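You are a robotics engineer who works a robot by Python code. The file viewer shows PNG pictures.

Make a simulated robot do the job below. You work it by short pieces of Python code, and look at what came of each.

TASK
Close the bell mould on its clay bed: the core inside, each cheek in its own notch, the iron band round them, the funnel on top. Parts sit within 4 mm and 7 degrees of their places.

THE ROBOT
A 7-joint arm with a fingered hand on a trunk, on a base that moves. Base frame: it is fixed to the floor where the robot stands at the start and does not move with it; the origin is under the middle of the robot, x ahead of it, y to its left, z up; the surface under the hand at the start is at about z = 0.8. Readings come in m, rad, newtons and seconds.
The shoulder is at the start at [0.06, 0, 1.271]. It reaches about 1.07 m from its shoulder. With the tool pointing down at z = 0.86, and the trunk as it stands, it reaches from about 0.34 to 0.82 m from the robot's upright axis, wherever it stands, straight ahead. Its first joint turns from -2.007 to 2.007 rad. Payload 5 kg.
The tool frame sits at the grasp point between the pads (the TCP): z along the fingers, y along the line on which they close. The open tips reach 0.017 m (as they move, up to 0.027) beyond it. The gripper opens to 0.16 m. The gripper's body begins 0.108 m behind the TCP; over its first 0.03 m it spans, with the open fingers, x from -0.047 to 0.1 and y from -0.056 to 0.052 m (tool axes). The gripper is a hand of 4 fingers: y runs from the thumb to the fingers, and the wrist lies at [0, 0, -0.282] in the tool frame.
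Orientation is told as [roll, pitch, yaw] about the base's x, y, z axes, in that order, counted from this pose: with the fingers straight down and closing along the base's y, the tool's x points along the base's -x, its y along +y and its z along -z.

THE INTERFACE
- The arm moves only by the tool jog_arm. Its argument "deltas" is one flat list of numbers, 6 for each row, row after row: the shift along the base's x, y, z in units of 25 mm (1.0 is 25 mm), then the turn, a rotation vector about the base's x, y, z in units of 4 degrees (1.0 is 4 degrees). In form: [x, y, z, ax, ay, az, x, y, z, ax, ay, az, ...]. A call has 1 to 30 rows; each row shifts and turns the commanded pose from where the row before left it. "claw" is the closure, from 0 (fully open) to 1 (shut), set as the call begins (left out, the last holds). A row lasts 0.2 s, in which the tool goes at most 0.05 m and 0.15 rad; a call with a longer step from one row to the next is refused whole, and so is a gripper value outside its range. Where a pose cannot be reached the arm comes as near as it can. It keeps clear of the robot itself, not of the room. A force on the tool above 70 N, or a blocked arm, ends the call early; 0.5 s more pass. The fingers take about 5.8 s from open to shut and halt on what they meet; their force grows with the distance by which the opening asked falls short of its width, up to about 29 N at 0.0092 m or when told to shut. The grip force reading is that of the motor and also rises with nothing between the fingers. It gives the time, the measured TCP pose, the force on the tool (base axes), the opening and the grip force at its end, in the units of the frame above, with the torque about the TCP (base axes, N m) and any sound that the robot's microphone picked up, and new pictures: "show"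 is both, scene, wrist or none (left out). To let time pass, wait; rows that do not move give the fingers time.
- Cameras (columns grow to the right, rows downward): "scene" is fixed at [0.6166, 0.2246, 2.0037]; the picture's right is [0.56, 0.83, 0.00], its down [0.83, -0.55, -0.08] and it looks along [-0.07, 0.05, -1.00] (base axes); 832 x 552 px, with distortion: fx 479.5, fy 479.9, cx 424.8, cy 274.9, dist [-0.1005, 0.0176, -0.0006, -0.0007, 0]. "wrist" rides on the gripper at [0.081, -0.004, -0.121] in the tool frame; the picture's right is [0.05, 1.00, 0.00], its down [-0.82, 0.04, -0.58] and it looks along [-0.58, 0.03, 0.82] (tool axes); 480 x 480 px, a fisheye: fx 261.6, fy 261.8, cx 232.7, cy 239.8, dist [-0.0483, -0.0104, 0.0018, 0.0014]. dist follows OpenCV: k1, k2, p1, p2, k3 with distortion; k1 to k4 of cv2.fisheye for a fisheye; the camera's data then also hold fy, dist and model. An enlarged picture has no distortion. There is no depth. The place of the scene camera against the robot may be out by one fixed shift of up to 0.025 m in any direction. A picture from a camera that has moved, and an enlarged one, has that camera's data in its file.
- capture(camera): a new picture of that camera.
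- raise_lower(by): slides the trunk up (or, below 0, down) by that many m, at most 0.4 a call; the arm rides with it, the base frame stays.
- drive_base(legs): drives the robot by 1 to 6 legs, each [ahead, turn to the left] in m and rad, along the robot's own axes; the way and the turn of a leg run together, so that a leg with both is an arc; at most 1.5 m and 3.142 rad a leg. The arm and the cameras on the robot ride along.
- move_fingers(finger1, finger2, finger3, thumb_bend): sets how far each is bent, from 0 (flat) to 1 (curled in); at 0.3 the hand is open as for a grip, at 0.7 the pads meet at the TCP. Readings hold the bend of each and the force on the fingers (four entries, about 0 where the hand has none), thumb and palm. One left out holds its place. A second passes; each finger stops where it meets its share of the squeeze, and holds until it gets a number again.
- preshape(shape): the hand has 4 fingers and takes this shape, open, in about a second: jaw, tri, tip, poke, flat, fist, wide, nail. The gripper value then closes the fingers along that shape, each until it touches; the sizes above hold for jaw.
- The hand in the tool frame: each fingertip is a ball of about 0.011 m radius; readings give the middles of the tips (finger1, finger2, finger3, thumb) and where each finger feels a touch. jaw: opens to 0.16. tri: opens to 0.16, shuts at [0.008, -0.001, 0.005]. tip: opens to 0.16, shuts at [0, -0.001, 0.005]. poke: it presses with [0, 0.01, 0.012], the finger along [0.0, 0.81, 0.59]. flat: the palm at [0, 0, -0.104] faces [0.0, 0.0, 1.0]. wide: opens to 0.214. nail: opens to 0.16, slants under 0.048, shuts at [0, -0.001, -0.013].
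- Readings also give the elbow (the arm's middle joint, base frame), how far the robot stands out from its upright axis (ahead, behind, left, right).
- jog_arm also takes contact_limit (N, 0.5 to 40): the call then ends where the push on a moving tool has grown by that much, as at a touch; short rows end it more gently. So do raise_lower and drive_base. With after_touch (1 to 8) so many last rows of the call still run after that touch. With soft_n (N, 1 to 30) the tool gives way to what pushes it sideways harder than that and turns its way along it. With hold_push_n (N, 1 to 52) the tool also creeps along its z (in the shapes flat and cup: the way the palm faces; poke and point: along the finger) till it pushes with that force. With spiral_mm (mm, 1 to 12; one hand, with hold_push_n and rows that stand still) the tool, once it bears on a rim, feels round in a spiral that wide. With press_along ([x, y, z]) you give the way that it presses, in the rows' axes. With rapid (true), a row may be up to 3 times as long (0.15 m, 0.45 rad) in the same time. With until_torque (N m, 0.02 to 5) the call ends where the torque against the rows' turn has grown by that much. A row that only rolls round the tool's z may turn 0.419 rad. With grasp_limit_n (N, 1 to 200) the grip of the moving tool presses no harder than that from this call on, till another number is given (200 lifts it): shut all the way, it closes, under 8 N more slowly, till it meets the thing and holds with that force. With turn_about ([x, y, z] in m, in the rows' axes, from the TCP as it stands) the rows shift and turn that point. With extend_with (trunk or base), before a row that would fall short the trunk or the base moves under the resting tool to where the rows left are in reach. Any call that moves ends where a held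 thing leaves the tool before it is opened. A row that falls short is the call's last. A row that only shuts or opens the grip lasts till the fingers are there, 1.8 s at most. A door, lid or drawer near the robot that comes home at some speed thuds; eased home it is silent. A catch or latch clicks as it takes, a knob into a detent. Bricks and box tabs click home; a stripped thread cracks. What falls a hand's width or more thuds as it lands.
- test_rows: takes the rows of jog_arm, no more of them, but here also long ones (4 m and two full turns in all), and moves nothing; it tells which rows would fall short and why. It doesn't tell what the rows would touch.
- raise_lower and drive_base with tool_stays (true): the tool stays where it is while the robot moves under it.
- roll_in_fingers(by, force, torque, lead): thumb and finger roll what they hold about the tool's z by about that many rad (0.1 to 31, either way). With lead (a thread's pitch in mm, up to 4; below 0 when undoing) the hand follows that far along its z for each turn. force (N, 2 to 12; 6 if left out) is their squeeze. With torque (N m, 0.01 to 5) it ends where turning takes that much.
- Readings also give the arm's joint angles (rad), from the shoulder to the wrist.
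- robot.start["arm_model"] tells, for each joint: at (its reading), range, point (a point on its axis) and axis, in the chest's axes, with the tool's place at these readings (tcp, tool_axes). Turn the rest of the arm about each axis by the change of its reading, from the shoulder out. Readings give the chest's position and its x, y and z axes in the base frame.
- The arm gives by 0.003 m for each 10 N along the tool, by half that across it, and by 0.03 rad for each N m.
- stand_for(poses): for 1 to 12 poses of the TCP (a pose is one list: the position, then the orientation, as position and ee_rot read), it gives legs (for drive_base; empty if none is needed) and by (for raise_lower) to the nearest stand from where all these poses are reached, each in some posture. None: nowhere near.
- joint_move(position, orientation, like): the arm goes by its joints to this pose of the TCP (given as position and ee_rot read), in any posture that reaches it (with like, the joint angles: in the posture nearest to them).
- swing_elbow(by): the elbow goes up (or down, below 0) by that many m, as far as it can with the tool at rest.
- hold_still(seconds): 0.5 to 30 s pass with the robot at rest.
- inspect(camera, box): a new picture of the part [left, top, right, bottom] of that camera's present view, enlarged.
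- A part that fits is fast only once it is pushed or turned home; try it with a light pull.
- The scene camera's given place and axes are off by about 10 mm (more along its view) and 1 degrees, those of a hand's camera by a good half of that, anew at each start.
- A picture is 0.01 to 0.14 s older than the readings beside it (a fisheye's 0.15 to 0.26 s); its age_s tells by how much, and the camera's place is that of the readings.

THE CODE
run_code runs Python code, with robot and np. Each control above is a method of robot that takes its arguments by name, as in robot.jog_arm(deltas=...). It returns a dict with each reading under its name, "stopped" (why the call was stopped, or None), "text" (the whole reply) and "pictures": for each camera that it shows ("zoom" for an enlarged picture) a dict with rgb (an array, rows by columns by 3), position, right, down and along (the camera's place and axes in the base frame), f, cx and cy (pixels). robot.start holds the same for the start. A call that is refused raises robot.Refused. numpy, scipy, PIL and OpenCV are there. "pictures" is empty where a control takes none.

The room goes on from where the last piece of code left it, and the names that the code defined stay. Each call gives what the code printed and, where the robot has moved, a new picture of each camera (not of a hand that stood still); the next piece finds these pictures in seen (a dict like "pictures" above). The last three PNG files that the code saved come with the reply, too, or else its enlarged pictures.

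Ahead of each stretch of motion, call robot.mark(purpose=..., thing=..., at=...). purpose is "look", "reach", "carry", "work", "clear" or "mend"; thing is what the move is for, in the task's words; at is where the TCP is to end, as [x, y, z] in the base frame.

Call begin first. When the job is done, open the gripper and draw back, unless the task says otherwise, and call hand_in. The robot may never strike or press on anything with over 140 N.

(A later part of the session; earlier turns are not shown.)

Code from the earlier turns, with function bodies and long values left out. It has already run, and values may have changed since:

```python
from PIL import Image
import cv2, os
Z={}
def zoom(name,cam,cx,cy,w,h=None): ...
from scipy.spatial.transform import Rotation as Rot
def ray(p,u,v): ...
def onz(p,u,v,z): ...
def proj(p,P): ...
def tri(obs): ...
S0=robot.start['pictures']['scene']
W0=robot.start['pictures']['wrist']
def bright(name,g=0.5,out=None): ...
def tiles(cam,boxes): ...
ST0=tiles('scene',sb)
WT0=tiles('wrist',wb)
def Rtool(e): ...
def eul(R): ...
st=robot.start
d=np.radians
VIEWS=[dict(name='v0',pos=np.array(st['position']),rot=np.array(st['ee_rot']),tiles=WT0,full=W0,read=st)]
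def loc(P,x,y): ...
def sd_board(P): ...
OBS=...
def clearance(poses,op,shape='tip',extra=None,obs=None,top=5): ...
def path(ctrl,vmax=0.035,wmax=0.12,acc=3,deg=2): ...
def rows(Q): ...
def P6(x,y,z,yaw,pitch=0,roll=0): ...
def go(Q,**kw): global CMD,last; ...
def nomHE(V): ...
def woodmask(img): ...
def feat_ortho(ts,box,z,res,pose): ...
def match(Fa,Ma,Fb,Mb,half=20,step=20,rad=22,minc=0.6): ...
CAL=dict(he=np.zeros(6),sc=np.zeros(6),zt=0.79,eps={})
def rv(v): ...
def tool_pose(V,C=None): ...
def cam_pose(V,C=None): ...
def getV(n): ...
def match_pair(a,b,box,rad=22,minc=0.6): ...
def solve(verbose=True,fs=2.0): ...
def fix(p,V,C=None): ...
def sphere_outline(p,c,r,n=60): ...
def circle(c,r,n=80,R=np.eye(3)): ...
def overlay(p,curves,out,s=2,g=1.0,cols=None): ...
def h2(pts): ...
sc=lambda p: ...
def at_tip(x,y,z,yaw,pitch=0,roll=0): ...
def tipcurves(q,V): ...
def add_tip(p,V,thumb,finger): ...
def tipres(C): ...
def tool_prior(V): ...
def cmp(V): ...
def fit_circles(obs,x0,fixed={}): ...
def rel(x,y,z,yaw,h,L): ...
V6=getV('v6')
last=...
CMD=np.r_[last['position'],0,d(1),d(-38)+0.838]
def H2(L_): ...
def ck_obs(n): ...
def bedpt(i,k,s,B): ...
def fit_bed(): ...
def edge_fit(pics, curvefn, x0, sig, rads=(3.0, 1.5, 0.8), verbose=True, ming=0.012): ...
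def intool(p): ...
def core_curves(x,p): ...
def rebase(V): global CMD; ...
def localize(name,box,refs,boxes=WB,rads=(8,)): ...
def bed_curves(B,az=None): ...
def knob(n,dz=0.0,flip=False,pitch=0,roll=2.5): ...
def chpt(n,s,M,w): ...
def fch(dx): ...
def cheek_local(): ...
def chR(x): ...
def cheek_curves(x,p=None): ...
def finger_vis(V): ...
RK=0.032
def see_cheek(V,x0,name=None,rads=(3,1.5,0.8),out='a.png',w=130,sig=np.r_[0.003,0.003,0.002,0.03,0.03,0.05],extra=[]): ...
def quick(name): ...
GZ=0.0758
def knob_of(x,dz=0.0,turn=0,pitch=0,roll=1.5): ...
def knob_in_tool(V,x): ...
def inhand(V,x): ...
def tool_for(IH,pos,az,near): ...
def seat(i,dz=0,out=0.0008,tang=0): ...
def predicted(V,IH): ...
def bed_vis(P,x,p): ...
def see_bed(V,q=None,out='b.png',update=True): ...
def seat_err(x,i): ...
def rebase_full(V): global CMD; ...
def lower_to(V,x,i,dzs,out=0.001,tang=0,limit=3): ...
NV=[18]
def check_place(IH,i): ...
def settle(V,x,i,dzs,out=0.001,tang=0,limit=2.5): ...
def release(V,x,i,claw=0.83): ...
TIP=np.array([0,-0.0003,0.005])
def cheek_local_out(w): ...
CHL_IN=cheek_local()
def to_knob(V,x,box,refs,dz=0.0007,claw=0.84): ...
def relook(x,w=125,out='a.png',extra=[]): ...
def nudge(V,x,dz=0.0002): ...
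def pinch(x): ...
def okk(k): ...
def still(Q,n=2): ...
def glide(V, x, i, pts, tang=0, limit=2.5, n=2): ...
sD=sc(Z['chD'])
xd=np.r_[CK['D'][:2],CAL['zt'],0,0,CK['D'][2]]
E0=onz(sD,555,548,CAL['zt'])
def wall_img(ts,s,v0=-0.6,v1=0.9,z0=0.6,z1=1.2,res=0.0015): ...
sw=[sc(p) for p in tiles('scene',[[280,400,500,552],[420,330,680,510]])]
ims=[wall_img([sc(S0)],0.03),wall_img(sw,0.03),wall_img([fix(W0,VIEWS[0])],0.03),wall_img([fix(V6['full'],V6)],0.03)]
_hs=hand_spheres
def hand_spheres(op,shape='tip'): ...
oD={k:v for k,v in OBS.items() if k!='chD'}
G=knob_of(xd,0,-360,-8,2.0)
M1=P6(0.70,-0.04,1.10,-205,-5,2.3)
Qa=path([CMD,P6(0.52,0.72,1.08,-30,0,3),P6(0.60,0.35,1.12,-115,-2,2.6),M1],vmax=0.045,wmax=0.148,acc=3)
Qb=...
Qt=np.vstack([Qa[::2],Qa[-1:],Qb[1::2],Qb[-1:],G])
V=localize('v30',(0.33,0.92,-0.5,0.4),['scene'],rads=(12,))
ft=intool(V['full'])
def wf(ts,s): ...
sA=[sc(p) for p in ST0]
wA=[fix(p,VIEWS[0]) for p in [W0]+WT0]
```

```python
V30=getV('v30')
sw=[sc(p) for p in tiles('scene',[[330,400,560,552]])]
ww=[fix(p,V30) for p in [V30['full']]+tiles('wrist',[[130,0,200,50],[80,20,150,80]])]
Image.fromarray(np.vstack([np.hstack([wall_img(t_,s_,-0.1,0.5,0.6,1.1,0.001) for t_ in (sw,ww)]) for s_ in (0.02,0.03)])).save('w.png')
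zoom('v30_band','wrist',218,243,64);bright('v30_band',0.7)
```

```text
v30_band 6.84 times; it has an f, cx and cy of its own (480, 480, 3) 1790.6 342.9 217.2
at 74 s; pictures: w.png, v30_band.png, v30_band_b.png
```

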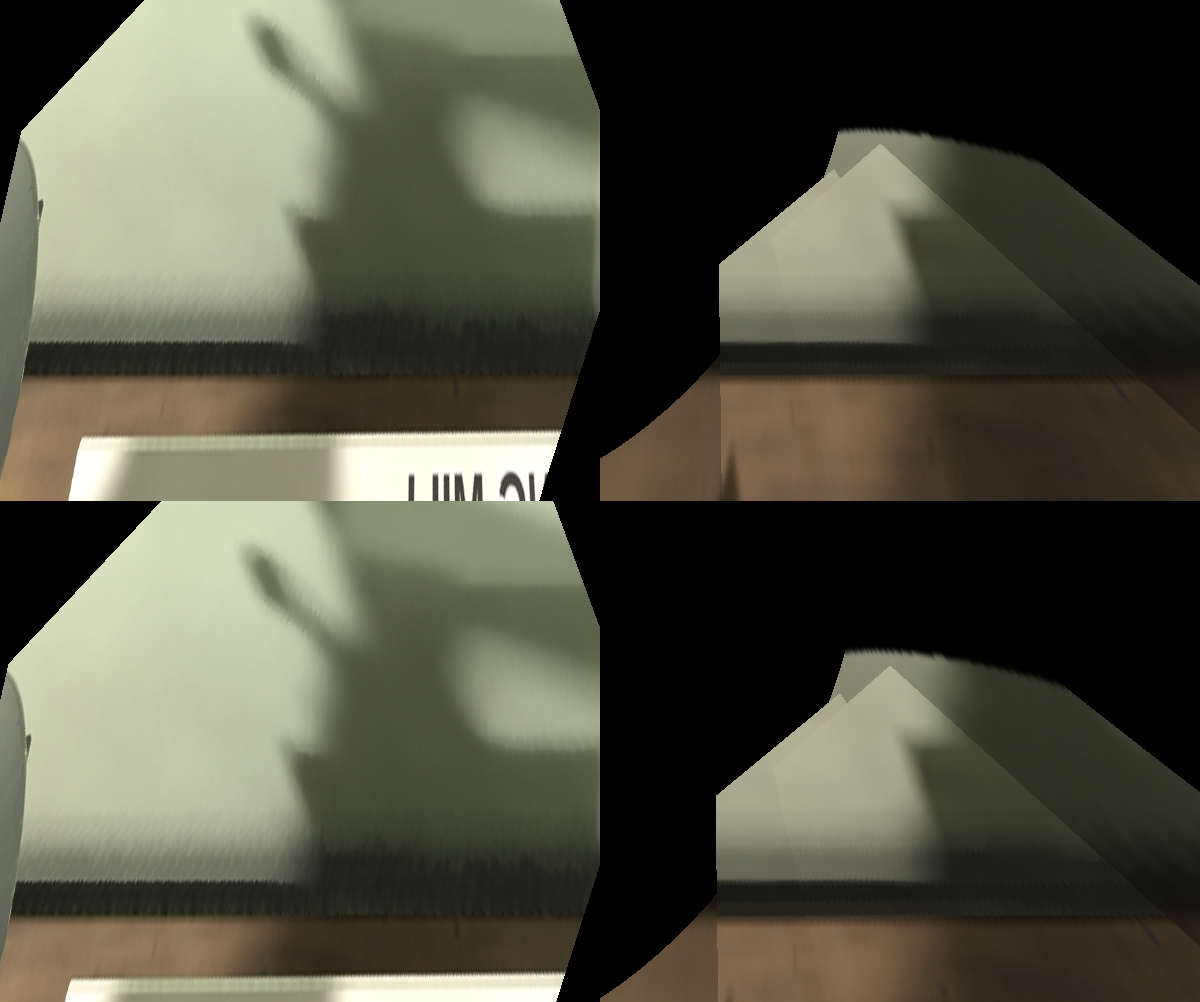

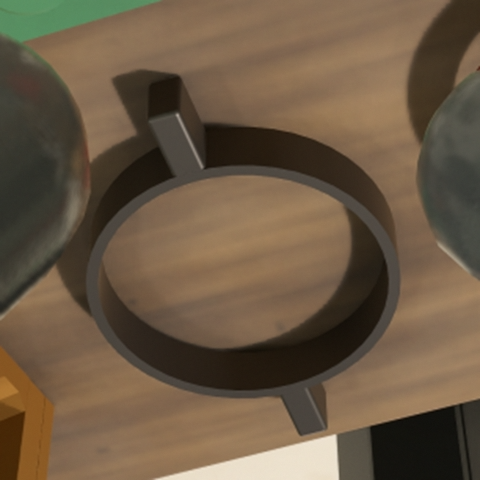

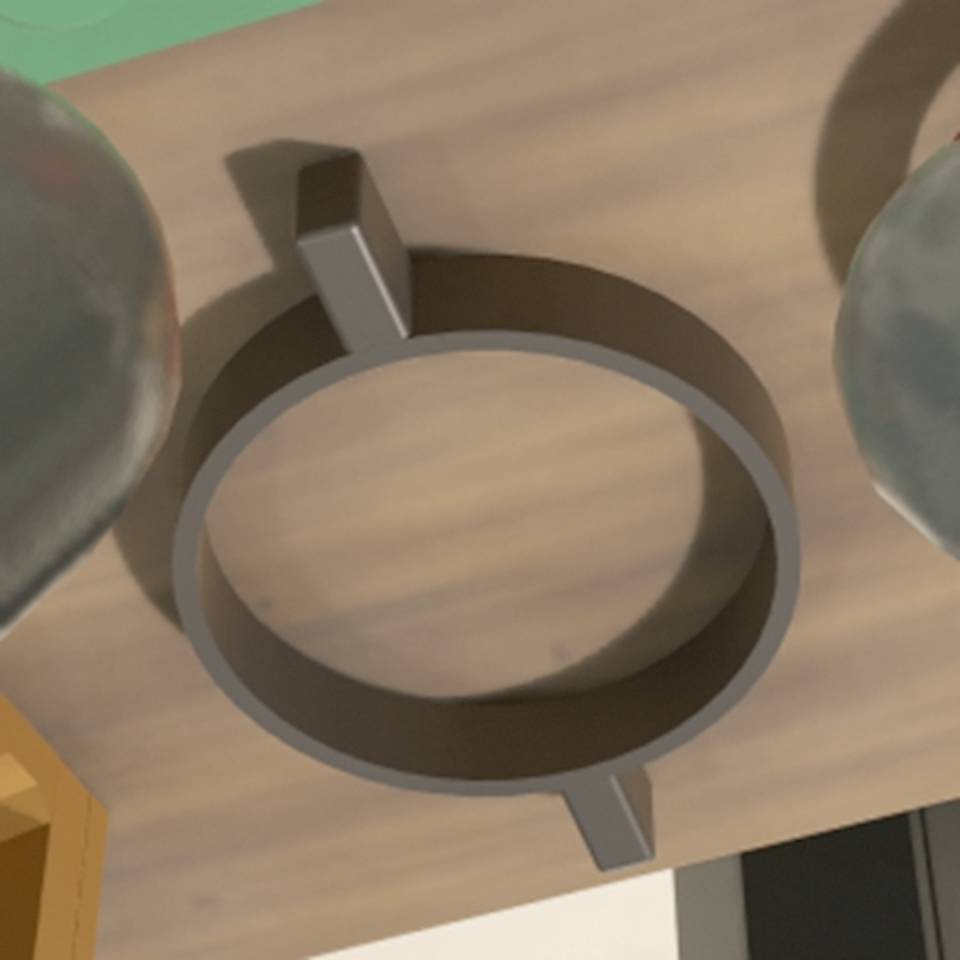

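```python
sn=sc(robot.capture(camera='scene')['pictures']['scene'])
def armcurves(p,pos,rot,elbow):
    w=np.array(pos)+Rtool(rot)@[0,0,-0.282];return [sphere_outline(p,w,0.065),np.array([pos,w,elbow])]
print(last['elbow'],last['stands out'])
Image.fromarray(np.vstack([overlay(sn,armcurves(sn,last['position'],last['ee_rot'],last['elbow']),None,s=1),overlay(sc(Z['s_hand']),armcurves(sn,st['position'],st['ee_rot'],st['elbow']),None,s=1)])).save('a.png')
```

```text
[0.4644, 0.2106, 1.5292] [0.346, 0.302, 0.345, 0.663]
at 74 s; pictures: a.png
```

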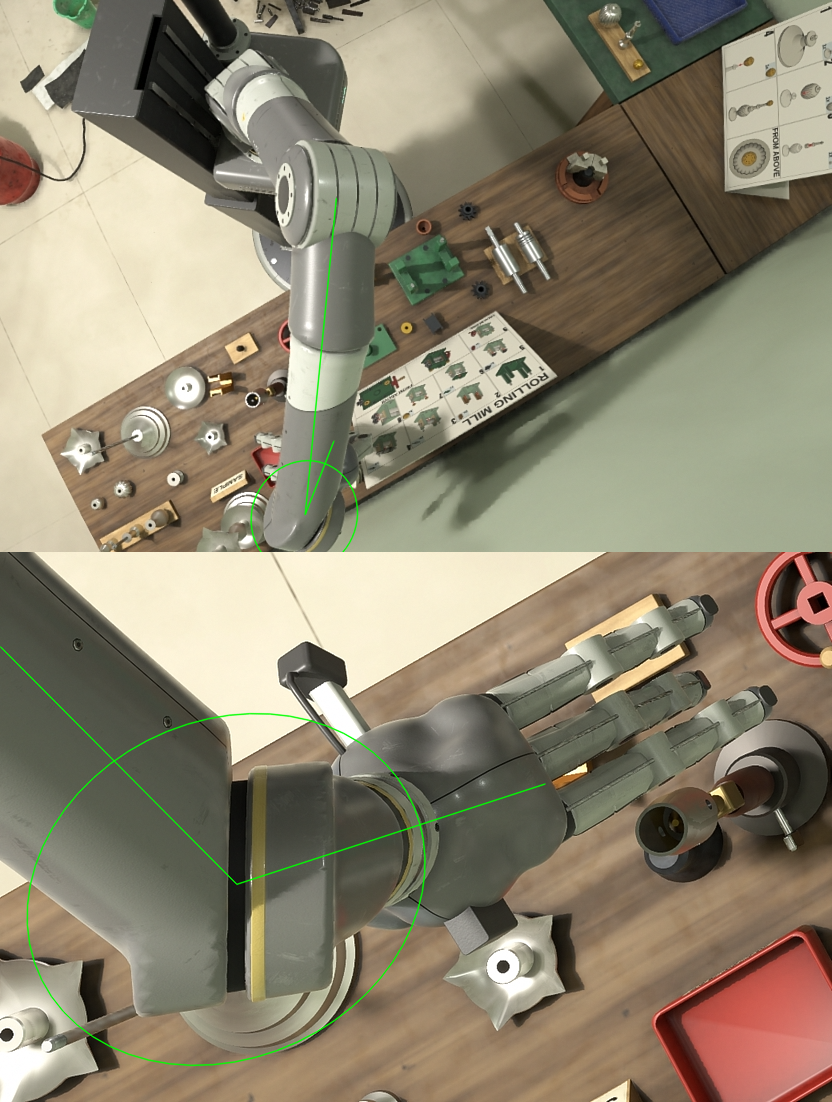

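```python
robot.mark(purpose='reach',thing='cheek',at=G[:3].tolist())
go(still(Qb),claw=0.84)
CHL=CHL_IN
BXD=(0.6,0.92,-0.45,0.02)
V=localize('v31',BXD,['scene','v30'],rads=(10,));NV[0]=31
xd=see_cheek(V,xd,w=110);print(knob_in_tool(V,xd))
```

```text
CMD [ 0.818  -0.1245  0.9272] [   2.       -8.     -276.5138] err mm [-1.7527  0.4595  0.9972] rot err deg [-0.3444 -0.1856  0.5934]
stopped None
time_s 77.2
position [0.8162, -0.124, 0.9282]
ee_rot [0.031, -0.134, 1.468]
force [-0.2, -0.2, -0.3]
moment [-0.01, 0.01, -0.02]
opening 0.0236
gripper_force 0.1
finger forces [0.1, 0.1, 0.1, 0.1, 0.0, 0.0]
fingertips [[0.0302, 0.1243, -0.0148], [-0.0001, 0.0233, 0.007], [-0.0304, 0.1157, -0.0083], [0.0008, -0.0267, 0.0055]]
joint angles [0.991, 1.391, -0.925, 0.862, 0.586, 1.607, 1.89]
robot x, y, heading [0.1316, 0.1473, 0.836]
chest position [0.1322, 0.1458, 1.2707]
EXTRA mean force [0.18, 0.11, -0.23]
EXTRA joints allow a turn about the tool's z of [1.222, -5.411]
v31 scene 51 median shift [0.8329 0.2876]
v31 v30 37 median shift [0.81   0.0058]
v31 read [-0.91  0.08  0.36] [-2.   0.2  2.2]
v31 camd [-1.49 -0.29 -0.04] [-0.8 -0.   3.1]
v31 cmd [ 0.84 -0.38 -0.64] [ 4.1  3.4 -8.2]
v31_ch 3.81 times; it has an f, cx and cy of its own (480, 480, 3) 995.9 305.2 528.5
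edges [155] median mm 0.022 sd [0.13 0.12 0.23 1.8  1.65 2.33]
cheek [ 0.8135 -0.1535  0.802 ] [ 0.1338 -0.036  83.1856]
[ 4.5728 -1.1958 44.8006]
at 77 s; pictures: scene, wrist, v31_ch.png, a.png
```

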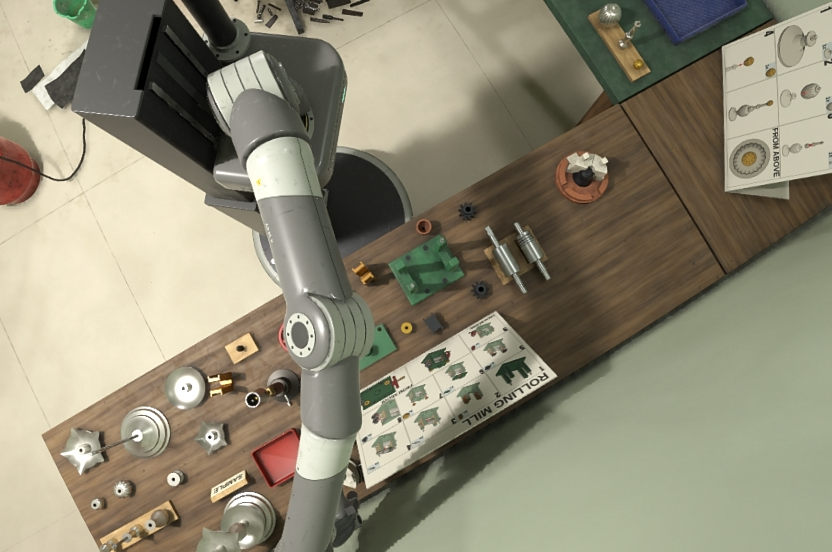

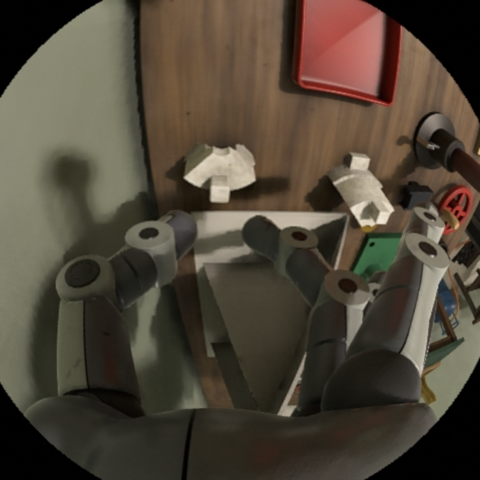

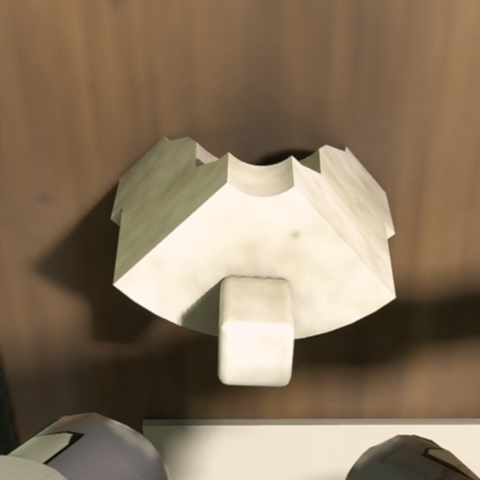

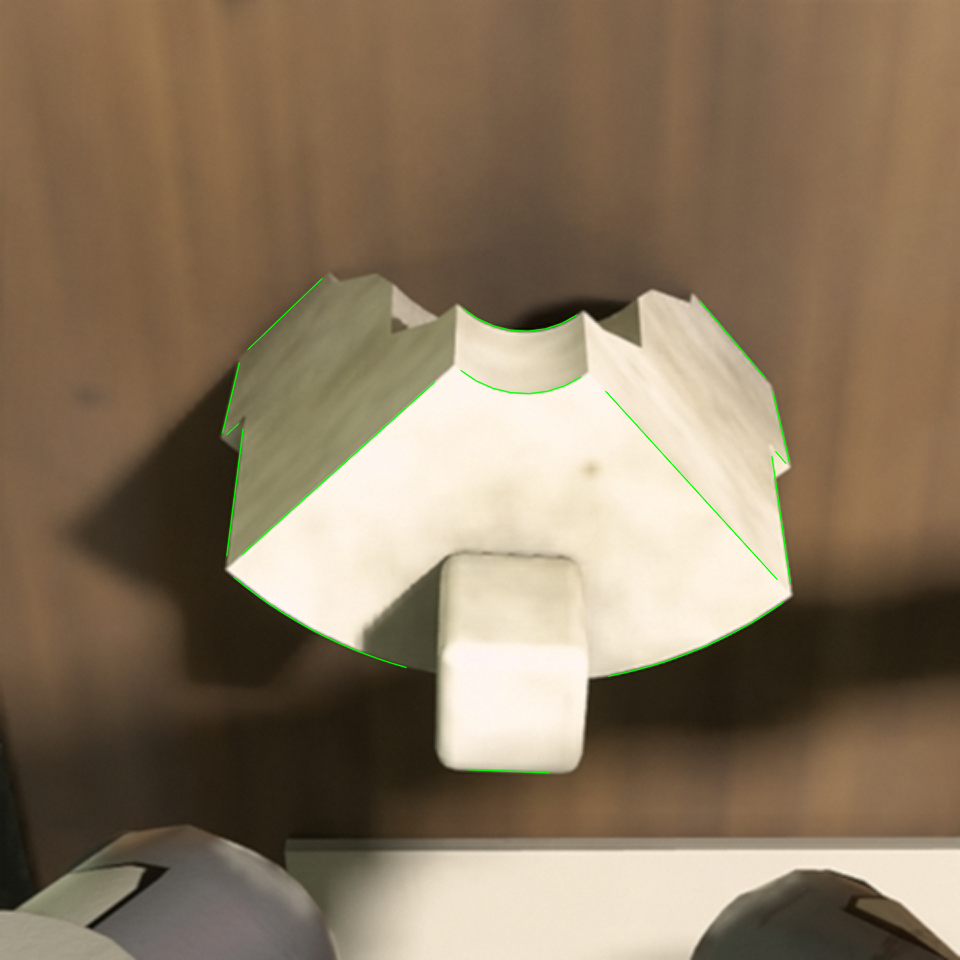

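```python
def to_knob(V,x,box,refs,dz=0.0007,claw=None):
    rebase_full(V);tp,tR=tool_pose(V)
    dl=x[:3]+chR(x)@[RK,0,GZ]-(tp+tR@TIP);T=CMD+np.r_[dl+[0,0,dz],0,0,0]
    dy=(x[5]-CMD[5]+np.pi/2)%np.pi-np.pi/2
    if abs(dy)>d(1.5): T[5]+=dy
    robot.mark(purpose='reach',thing='cheek',at=T[:3].tolist())
    go(still(path([CMD,T+[0,0,0.02,0,0,0],T],vmax=0.015)))
    NV[0]+=1;V=localize('v%d'%NV[0],box,refs);x=see_cheek(V,x,w=125);k=knob_in_tool(V,x);print('knob in tool',k);return V,x,k
V,xd,k=to_knob(V,xd,BXD,['scene','v31'],dz=0.0005)
if okk(k): V,xd,k=pinch(xd)
```

```text
CMD [ 0.8171 -0.1225  0.8833] [   1.7762   -7.7905 -276.0136] err mm [ 1.2184 -0.5784 -0.6178] rot err deg [-0.1123  0.0117  0.1238]
stopped None
time_s 78.7
position [0.8183, -0.1231, 0.8827]
ee_rot [0.031, -0.134, 1.468]
force [0.1, 0.5, 0.6]
moment [0.0, -0.02, 0.01]
opening 0.0236
gripper_force 0.1
finger forces [0.0, 0.1, 0.0, 0.0, 0.0, 0.0]
fingertips [[0.0302, 0.1243, -0.0148], [-0.0001, 0.0233, 0.007], [-0.0302, 0.124, -0.0151], [0.0008, -0.0267, 0.0055]]
joint angles [1.011, 1.463, -0.904, 0.813, 0.627, 1.552, 1.925]
robot x, y, heading [0.1316, 0.1473, 0.836]
chest position [0.1321, 0.1459, 1.2707]
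EXTRA mean force [0.14, -0.04, 0.25]
EXTRA joints allow a turn about the tool's z of [1.222, -5.411]
v32 scene 40 median shift [ 0.3201 -0.132 ]
v32 v31 50 median shift [ 0.358  -0.2893]
v32 read [-0.07  0.17  0.18] [-1.5 -0.4  2.2]
v32 camd [ 0.4  -0.36 -0.38] [0.1 0.3 0.6]
v32 cmd [-1.28  0.75  0.8 ] [ 0.5 -0.6  0.1]
v32_ch 3.53 times; it has an f, cx and cy of its own (480, 480, 3) 922.5 284.9 386.7
edges [125] median mm 0.037 sd [0.18 0.13 0.25 2.07 1.79 3.49]
cheek [ 0.8135 -0.1534  0.802 ] [ 0.1544 -0.0892 83.145 ]
knob in tool [-0.6325  1.4263 -0.1894]
CMD [ 0.8171 -0.1225  0.8833] [   1.7762   -7.7905 -276.0136] err mm [ 1.3184 -0.5784 -0.9178] rot err deg [-0.1123  0.0117  0.1238]
stopped None
time_s 80.2
position [0.8184, -0.1231, 0.8824]
ee_rot [0.031, -0.134, 1.468]
force [0.3, 0.8, 1.8]
moment [-0.03, -0.05, -0.01]
opening 0.0081
gripper_force 11.7
finger forces [0.0, 12.0, 0.0, 0.0, 11.9, 0.1]
fingertips [[0.0308, 0.1122, -0.005], [-0.0002, 0.0155, 0.0061], [-0.0295, 0.1115, -0.005], [-0.0001, -0.0154, 0.0045]]
joint angles [1.011, 1.463, -0.904, 0.813, 0.627, 1.552, 1.925]
robot x, y, heading [0.1316, 0.1473, 0.836]
chest position [0.1322, 0.1458, 1.2707]
EXTRA mean force [0.01, 0.04, 0.33]
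EXTRA touch [None, [-0.0003, 0.0075, 0.0058], None, [-0.0008, -0.0054, 0.0059]]
EXTRA joints allow a turn about the tool's z of [1.222, -5.411]
v33_ch 3.51 times; it has an f, cx and cy of its own (480, 480, 3) 918.7 292.9 394.6
edges [124] median mm 0.034 sd [0.17 0.13 0.25 2.09 1.8  3.27]
cheek [ 0.8136 -0.153   0.803 ] [ 0.2369 -0.788  83.3396]
knob in tool [-0.2985  1.0821 -0.5932]
at 80 s; pictures: scene, wrist, v32_ch.png, v33_ch.png, a.png
```

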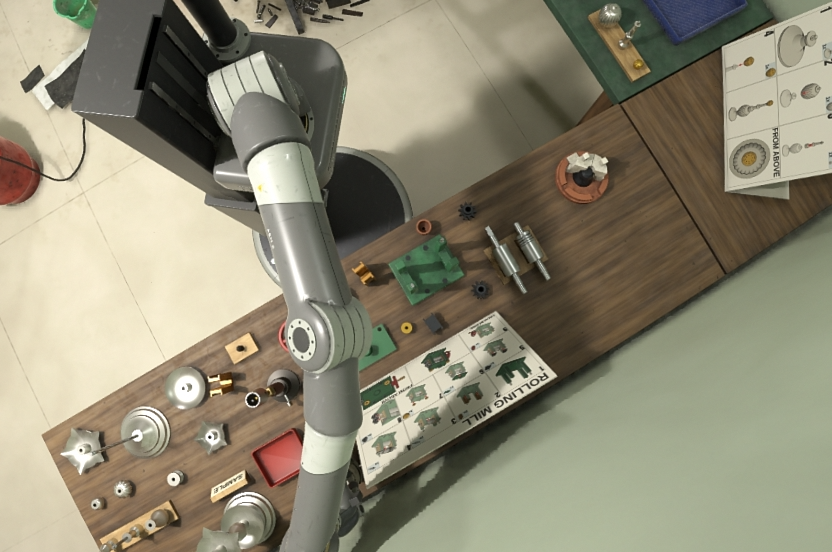

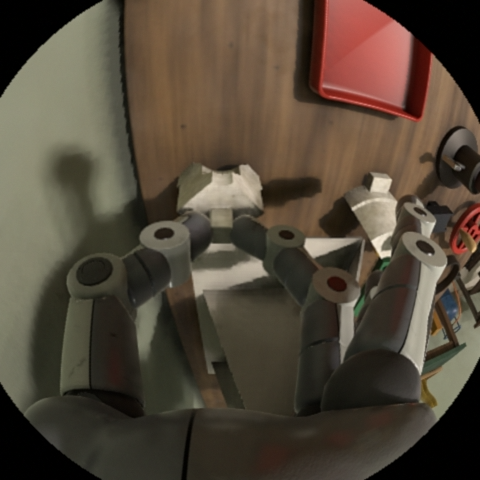

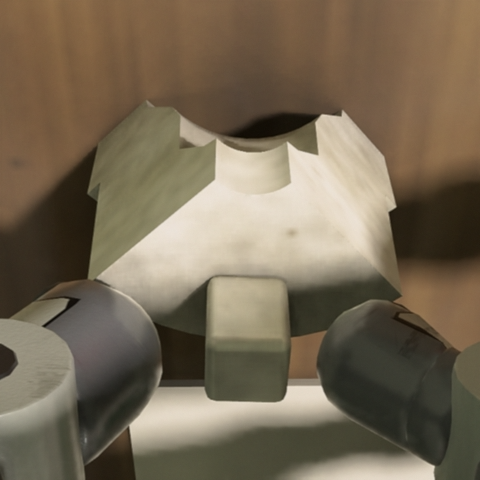

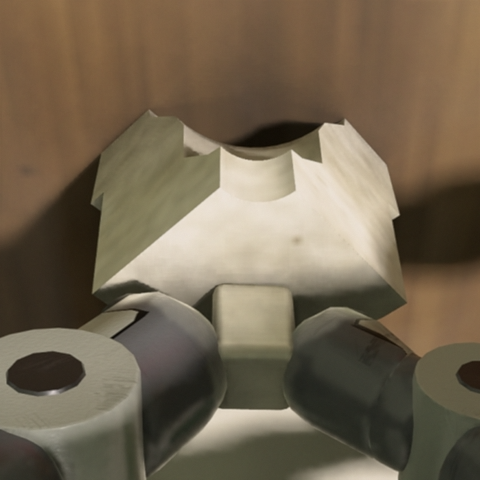

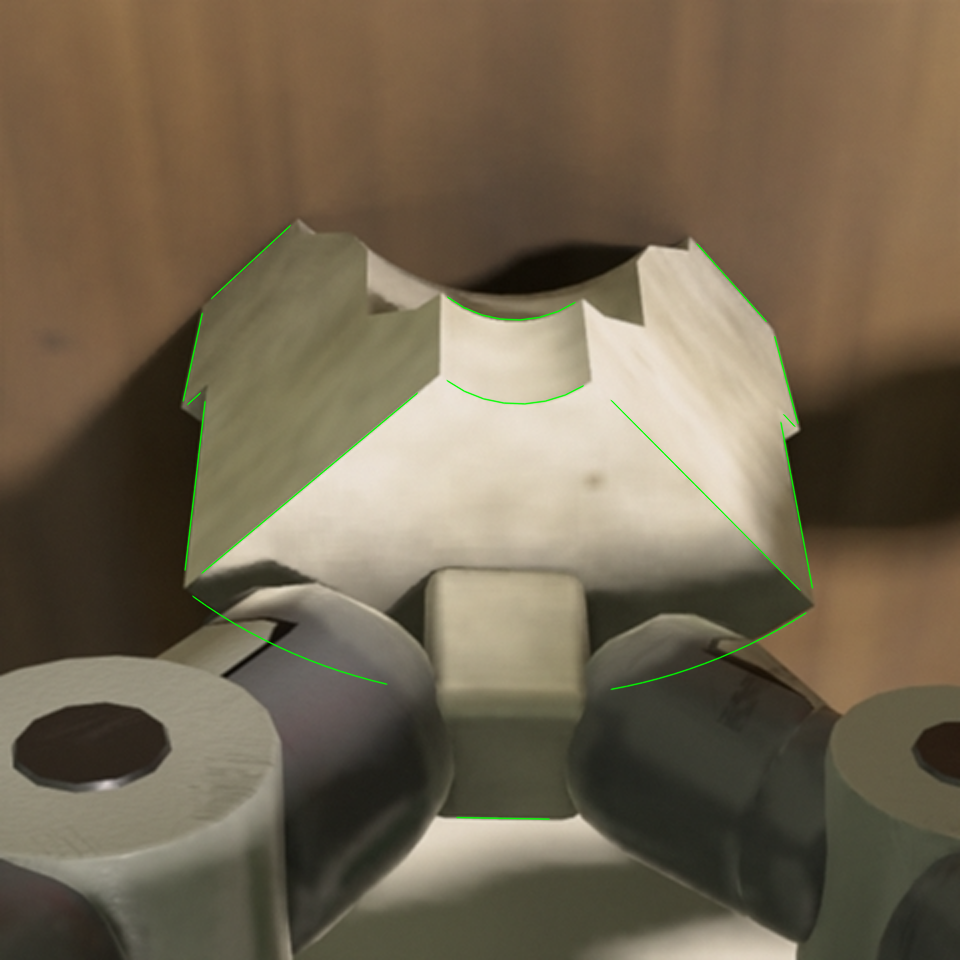

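```python
OBS.pop('chD');IH=inhand(V,xd);rebase_full(V)
def held(IH):
    L_=[[0.03,0,0.05,0.02],[0.012,0,0.054,0.012],[0.055,0,0.006,0.014],[0.038,0,0.012,0.016]]+[[0.027,s*0.022,z,0.015] for s in (1,-1) for z in (0.01,0.03,0.052)]
    L_=np.array(L_);return np.c_[IH[0]+L_[:,:3]@IH[1].T,L_[:,3]]
T=tool_for(IH,*seat(3,0.018,0.006),-94);T2=tool_for(IH,*seat(3,0.07,0.016),-94);print(T[:3],np.degrees(T[3:]))
M1=np.r_[0.775,-0.135,1.07,CMD[3],CMD[4],CMD[5]+d(18)]
Qa=path([CMD,CMD+[-0.003,-0.012,0.10,0,0,0],M1],vmax=0.035,acc=4)
Qb=path([M1,P6(0.71,-0.05,1.15,-235,-8,2.6),P6(0.545,0.62,1.12,-100,-8,2.6),T2,T],vmax=0.047,wmax=0.14,acc=3)
ob={k:v for k,v in OBS.items() if k!='core'}
ca=clearance(Qa,0.012,extra=held(IH),obs=ob);cb=clearance(Qb,0.012,extra=held(IH),obs=ob)
print(len(Qa),ca);print(len(Qb),cb);print(Qb[-8:])
robot.mark(purpose='carry',thing='cheek',at=(T[:3]-[0,0,0.018]).tolist())
if cb[0][1][0]>0.012 and len(Qb)<=30:
    go(Qa);V=quick('v34');NV[0]=34
    xd=see_cheek(V,predicted(V,IH));k=knob_in_tool(V,xd);print(k)
    if np.abs(k).max()<2.5 and np.abs(xd[3:5]).max()<d(2):
        go(still(Qb,31-len(Qb) if len(Qb)>29 else 2));V,xd=check_place(IH,3)
```

```text
[0.5376 0.7237 0.9157] [  2.542   -7.3604 -93.3839]
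10 [('wall', (0.0061, 0, [0.0, -0.068, -0.06])), ('chC', (0.0157, 0, [-0.03, 0.124, -0.014])), ('board', (0.0171, 0, [-0.058, 0.0, -0.152])), ('tray', (0.0553, 2, [0.013, 0.02, 0.07])), ('sample', (0.0824, 6, [0.089, -0.001, -0.132]))]
27 [('board', (0.0269, 3, [0.013, -0.024, 0.068])), ('wall', (0.0454, 0, [0.0, 0.0, -0.282])), ('mill', (0.0507, 15, [-0.014, -0.003, 0.076])), ('torch', (0.0902, 0, [-0.03, 0.124, -0.014])), ('rolls', (0.0902, 23, [-0.014, -0.003, 0.076]))]
[[ 0.5642  0.5499  1.1042  0.0452 -0.1382 -2.0192]
 [ 0.5546  0.5931  1.0917  0.0452 -0.1374 -1.8827]
 [ 0.5461  0.6345  1.0731  0.0451 -0.1361 -1.7611]
 [ 0.5409  0.6679  1.0422  0.0449 -0.1339 -1.6863]
 [ 0.539   0.6908  1.002   0.0446 -0.1313 -1.6591]
 [ 0.5378  0.7103  0.96    0.0444 -0.1293 -1.6387]
 [ 0.5375  0.7202  0.9307  0.0444 -0.1286 -1.631 ]
 [ 0.5376  0.7237  0.9157  0.0444 -0.1285 -1.6299]]
CMD [ 0.775 -0.135  1.07 ] [   1.7762   -7.6776 -257.8898] err mm [-0.1  0.7 -1.7] rot err deg [ 0.0561  0.0118 -0.3529]
stopped None
time_s 82.5
position [0.7749, -0.1343, 1.0683]
ee_rot [0.031, -0.135, 1.776]
force [0.2, 0.9, -0.8]
moment [0.04, 0.02, 0.01]
opening 0.0081
gripper_force 11.5
finger forces [0.0, 11.7, 0.1, 0.0, 11.8, 0.0]
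fingertips [[0.03, 0.0953, 0.0054], [-0.0002, 0.0155, 0.0061], [-0.0302, 0.0944, 0.0046], [-0.0001, -0.0154, 0.0045]]
joint angles [0.955, 1.134, -0.941, 1.014, 0.335, 1.773, 1.478]
robot x, y, heading [0.1316, 0.1473, 0.836]
chest position [0.1324, 0.1457, 1.2707]
EXTRA touch [None, [-0.0001, 0.0082, 0.0065], None, [-0.0003, -0.0059, 0.005]]
EXTRA joints allow a turn about the tool's z of [2.269, -5.061]
v34_ch 3.37 times; it has an f, cx and cy of its own (480, 480, 3) 880.6 289.1 383.3
edges [130] median mm 0.035 sd [0.17 0.13 0.27 2.01 1.73 3.2 ]
cheek [ 0.7816 -0.1648  0.9894] [  0.5188  -1.2448 101.0325]
[-0.4579  1.0918 -0.2384]
CMD [0.5376 0.7237 0.9157] [  2.542   -7.3604 -93.3839] err mm [-1.5201  1.2751 -2.1973] rot err deg [-0.2474  0.2071 -0.4344]
stopped None
time_s 88.3
position [0.5361, 0.725, 0.9135]
ee_rot [0.041, -0.133, -1.637]
force [-0.3, 0.7, 0.0]
moment [0.02, -0.01, 0.0]
opening 0.0081
gripper_force 12.0
finger forces [0.0, 11.5, 0.0, 0.0, 11.7, 0.0]
fingertips [[0.0305, 0.0935, 0.0054], [-0.0002, 0.0155, 0.0061], [-0.0302, 0.0944, 0.0046], [-0.0001, -0.0154, 0.0045]]
joint angles [-0.349, 1.075, -0.29, 1.255, -0.101, 1.103, 0.672]
robot x, y, heading [0.1316, 0.1473, 0.836]
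chest position [0.1318, 0.1466, 1.2717]
EXTRA mean force [0.05, 0.26, -1.31]
EXTRA touch [None, [0.0, 0.0084, 0.0051], None, [0.0005, -0.0061, 0.0058]]
EXTRA joints allow a turn about the tool's z of [3.142, -4.189]
v35 scene 136 median shift [-1.8335 -0.6966]
v35 v8 92 median shift [-1.7822 -0.4328]
v35 read [-0.01  0.29 -0.12] [2.8 0.1 0.5]
v35 camd [1.28 0.77 0.61] [ 3.3 -0.2  1.3]
v35 cmd [ 1.51 -0.98  2.07] [ 7.2 -3.5  8. ]
v35_bed 2.34 times; it has an f, cx and cy of its own (480, 480, 3) 611.6 268.7 547.3
edges [139] median mm 0.012 sd [0.04 0.03 0.83 0.12]
bed shift [ 0.01 -0.18  0.2  -0.2 ]
v35_ch 3.37 times; it has an f, cx and cy of its own (480, 480, 3) 880.6 289.1 383.3
edges [127] median mm 0.045 sd [0.17 0.18 0.3  2.62 2.   3.14]
cheek [0.5382 0.7548 0.8328] [ -0.4119   0.9617 -94.4487]
knob in tool [-0.519   1.0775 -0.0874]
apex out,tang,up mm [ 5.91 -2.61 15.4 ] foot [ 5.91 -2.88 15.72] tilt(rad,tang axis) deg [-0.93 -0.48] yaw deg -0.41
at 88 s; pictures: scene, wrist, v35_bed.png, v35_ch.png, a.png
```

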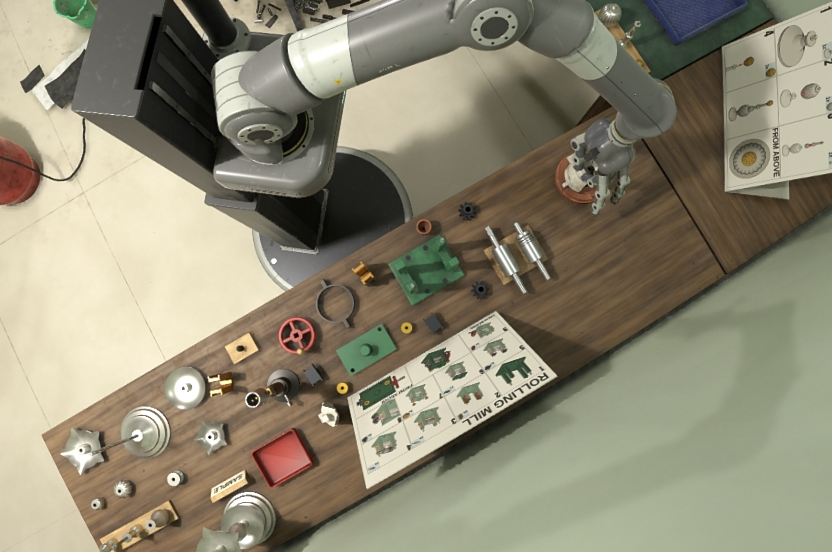

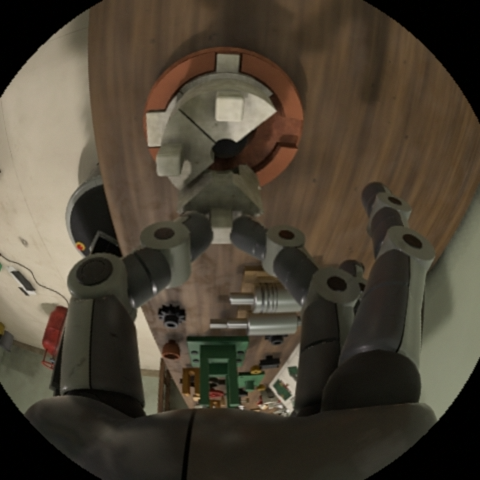

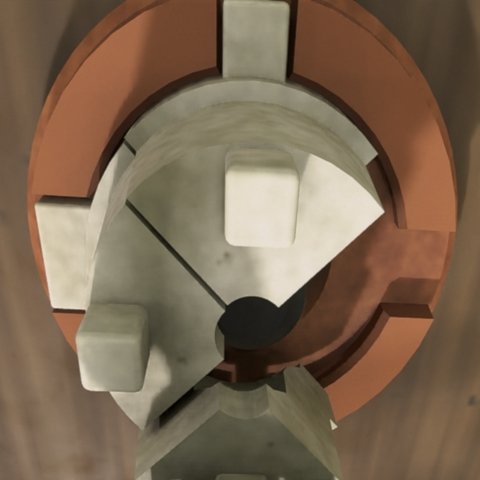

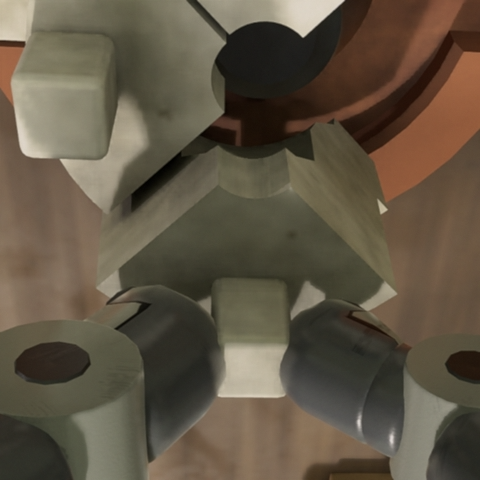

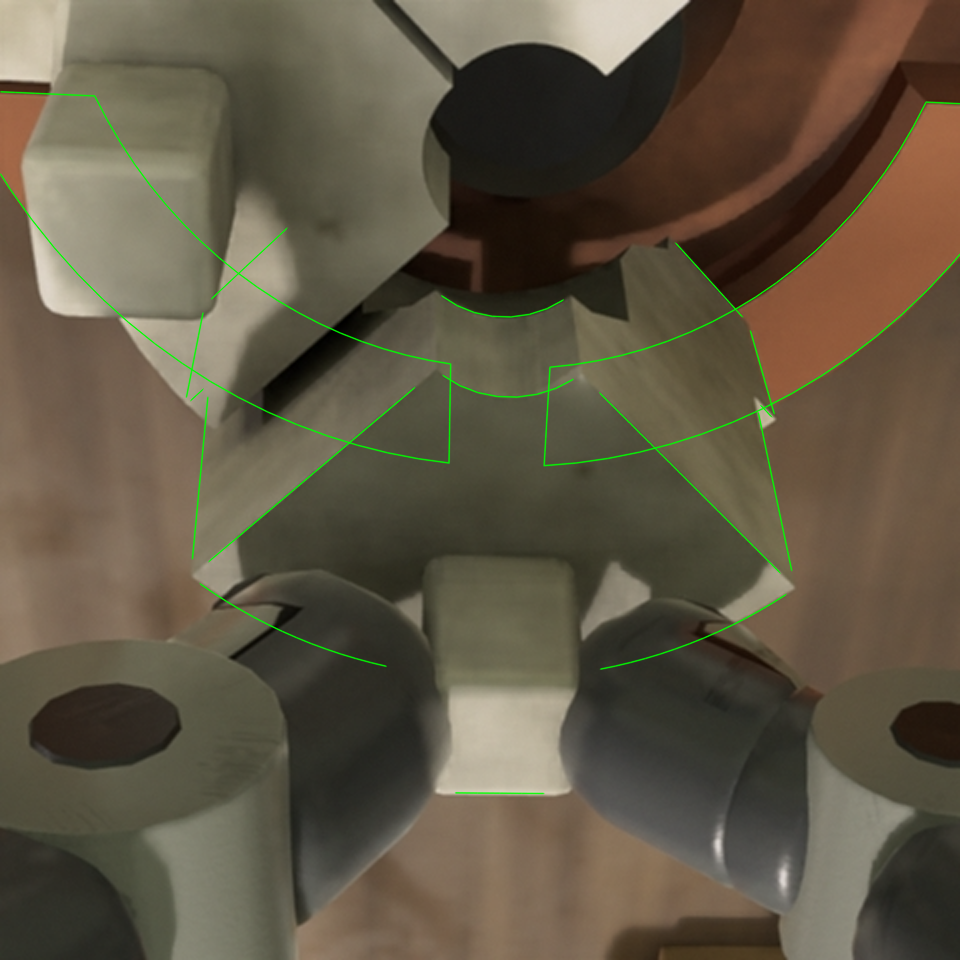

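```python
def glide2(V,x,i,pts,tang=0,limit=2.5,n=2,gain=0.6):
    IH=inhand(V,x);rebase_full(V);Q=[CMD];az=seat(i)[1]
    dr=Rot.from_matrix(rv([0,0,az])@chR(x).T).as_rotvec()*gain;R=rv(dr)@Rtool(CMD[3:]);e=eul(R);e[2]+=2*np.pi*np.round((CMD[5]-e[2])/(2*np.pi))
    ft=IH[0]+IH[1]@[0.038,0,0]
    for o_,z in pts:
        p0,az=seat(i,z/1000,o_/1000,tang);Q.append(np.r_[p0+rv([0,0,az])@[0.038,0,0]-R@ft,e])
    go(still(Q,n),contact_limit=limit);return IH
IH=glide2(V,xd,3,[(4.5,15.3),(2.5,14.2),(1.5,12),(1.4,9),(1.4,6),(1.4,4.5)],tang=-0.0002)
V,xd=check_place(IH,3);seat_err(predicted(V,IH),3)
```

```text
CMD [0.5387 0.7273 0.9083] [  3.0367  -7.4485 -93.3348] err mm [0. 0. 0.] rot err deg [0. 0. 0.]
stopped stopped in row 6: the force on the tool changed by as much as was asked; the commanded pose now lies on the row's line, as far along as the tool got
time_s 90.0
position [0.5387, 0.7273, 0.9083]
ee_rot [0.053, -0.13, -1.629]
force [-0.7, 0.2, -1.2]
moment [0.03, 0.02, 0.02]
opening 0.0081
gripper_force 11.7
finger forces [0.0, 11.5, 0.0, 0.1, 11.8, 0.0]
fingertips [[0.0305, 0.0935, 0.0054], [-0.0002, 0.0155, 0.0061], [-0.0302, 0.0944, 0.0046], [-0.0001, -0.0154, 0.0045]]
joint angles [-0.349, 1.091, -0.293, 1.241, -0.101, 1.087, 0.677]
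robot x, y, heading [0.1316, 0.1473, 0.836]
chest position [0.1318, 0.1467, 1.2716]
EXTRA touch [None, [-0.0003, 0.0079, 0.0066], None, [0.0003, -0.0064, 0.0056]]
EXTRA joints allow a turn about the tool's z of [3.142, -4.189]
EXTRA stopped in row 6 the force on the tool changed by as much as was asked; the commanded pose now lies on the row's line, as far along as the tool got
v36 scene 137 median shift [1.0155 0.2057]
v36 v8 90 median shift [1.063  0.3613]
v36 read [-1.53 -0.62  0.71] [0.5 1.3 1.8]
v36 camd [-0.3   0.18  0.48] [-0.4  2.2  0. ]
v36 cmd [-1.53 -0.62  0.71] [0.5 1.3 1.8]
v36_bed 2.39 times; it has an f, cx and cy of its own (480, 480, 3) 625.5 292.1 532.1
edges [133] median mm 0.044 sd [0.04 0.04 0.89 0.13]
bed shift [-0.05 -0.01  0.39  0.01]
v36_ch 3.37 times; it has an f, cx and cy of its own (480, 480, 3) 880.6 289.1 383.3
edges [114] median mm 0.033 sd [0.18 0.2  0.32 2.76 2.19 3.21]
cheek [0.5429 0.7588 0.827 ] [  0.1243   0.3336 -93.9042]
knob in tool [-0.5234  1.0793  0.0347]
apex out,tang,up mm [1.62 1.88 9.56] foot [1.62 1.96 9.49] tilt(rad,tang axis) deg [-0.34  0.1 ] yaw deg 0.12
apex out,tang,up mm [1.95 2.12 9.53] foot [1.95 2.14 9.64] tilt(rad,tang axis) deg [-0.19 -0.17] yaw deg 0.04
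at 90 s; pictures: scene, wrist, v36_bed.png, v36_ch.png, a.png
```

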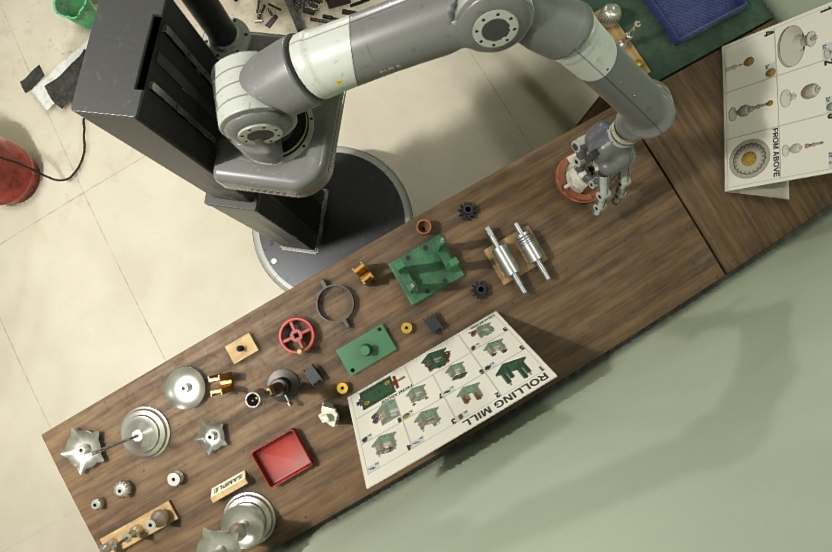

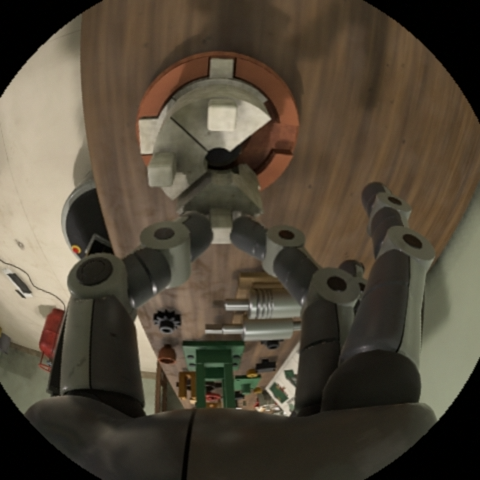

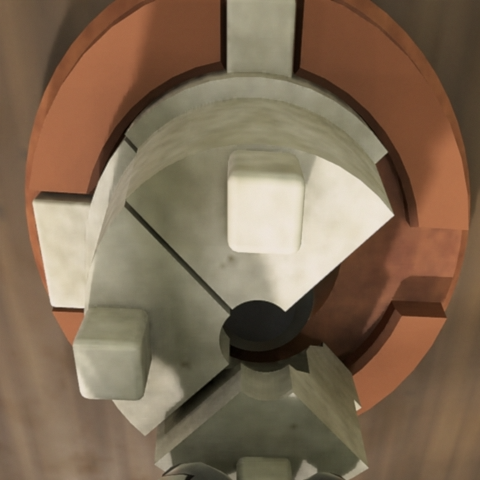

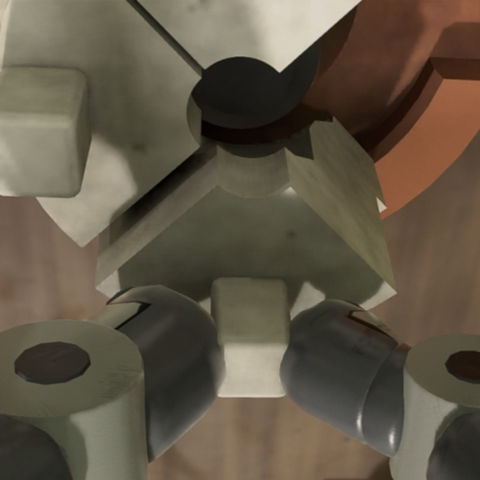

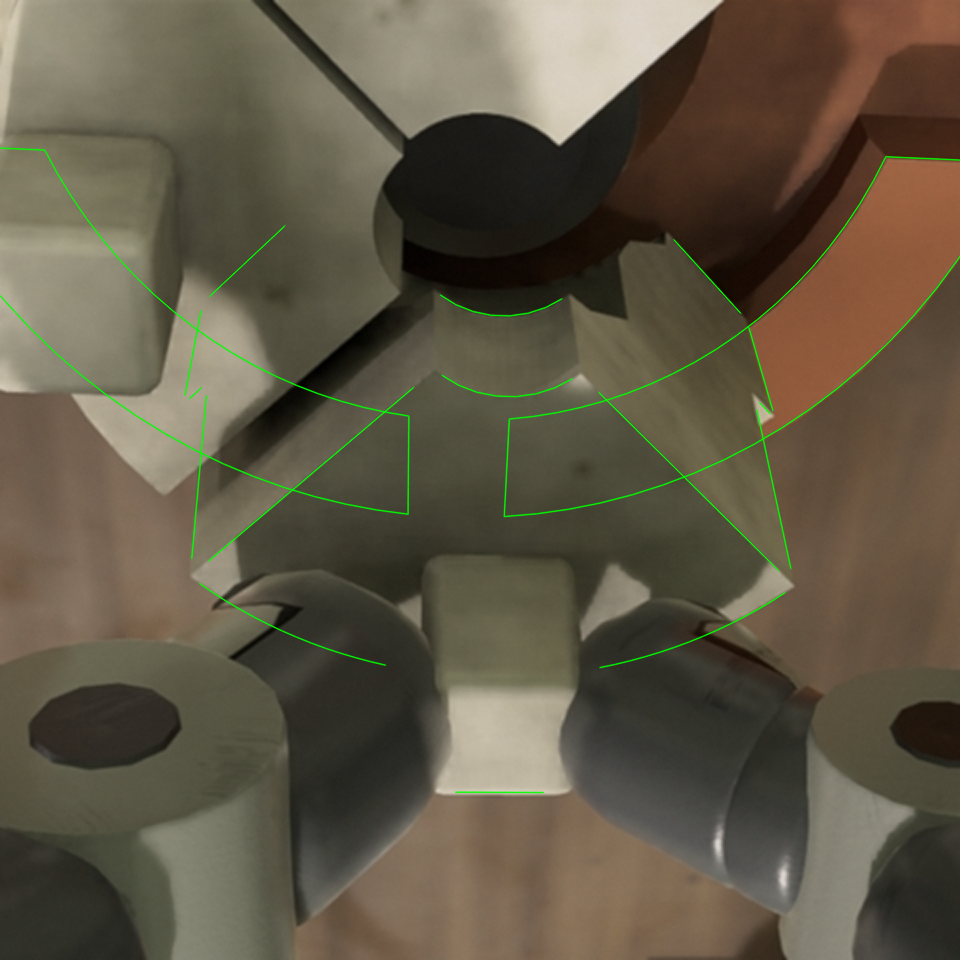

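```python
IH=glide(V,xd,3,[(1.2,10.3),(1.1,10.2),(1.1,9),(1.1,7),(1.1,5)],tang=0.0002)
V,xd=check_place(IH,3);seat_err(predicted(V,IH),3)
```

```text
CMD [0.5385 0.7286 0.9031] [  3.1109  -7.4709 -93.4488] err mm [-1.1109  0.1419  0.8998] rot err deg [0.0268 0.0721 0.1044]
stopped None
time_s 91.5
position [0.5374, 0.7287, 0.904]
ee_rot [0.053, -0.13, -1.629]
force [0.2, 1.2, -0.7]
moment [0.01, 0.02, 0.0]
opening 0.0076
gripper_force 11.9
finger forces [0.0, 12.2, 0.0, 0.0, 12.1, 0.0]
fingertips [[0.0305, 0.0935, 0.0054], [0.0004, 0.0154, 0.007], [-0.0302, 0.0944, 0.0046], [-0.0001, -0.0154, 0.0045]]
joint angles [-0.353, 1.098, -0.291, 1.241, -0.099, 1.08, 0.682]
robot x, y, heading [0.1316, 0.1473, 0.836]
chest position [0.132, 0.1468, 1.2716]
EXTRA mean force [0.57, 0.27, -0.79]
EXTRA touch [None, [-0.0005, 0.0081, 0.0055], None, [0.0003, -0.0057, 0.0058]]
EXTRA joints allow a turn about the tool's z of [3.142, -4.189]
v37 scene 127 median shift [ 0.2824 -0.3248]
v37 v8 86 median shift [ 0.2736 -0.2973]
v37 read [-0.8   0.09  0.52] [0.3 1.3 1.8]
v37 camd [ 0.22  0.18 -0.36] [1.1 0.9 0.5]
v37 cmd [ 0.31 -0.05 -0.38] [-0.1  0.1  0. ]
v37_bed 2.42 times; it has an f, cx and cy of its own (480, 480, 3) 634.2 282.3 527.8
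edges [131] median mm 0.039 sd [0.04 0.04 0.88 0.13]
bed shift [-0.01 -0.01  0.09  0.03]
v37_ch 3.37 times; it has an f, cx and cy of its own (480, 480, 3) 880.6 289.1 383.3
edges [119] median mm 0.048 sd [0.17 0.2  0.31 2.93 2.02 3.25]
cheek [0.5408 0.7602 0.8231] [  0.6474   0.5241 -94.1868]
knob in tool [-0.5059  1.0549  0.0777]
apex out,tang,up mm [ 0.38 -0.34  5.66] foot [ 0.38 -0.46  5.26] tilt(rad,tang axis) deg [-0.57  0.61] yaw deg -0.17
apex out,tang,up mm [ 1.05 -0.17  5.42] foot [ 1.05 -0.1   5.35] tilt(rad,tang axis) deg [-0.34  0.11] yaw deg 0.11
at 92 s; pictures: scene, wrist, v37_bed.png, v37_ch.png, a.png
```

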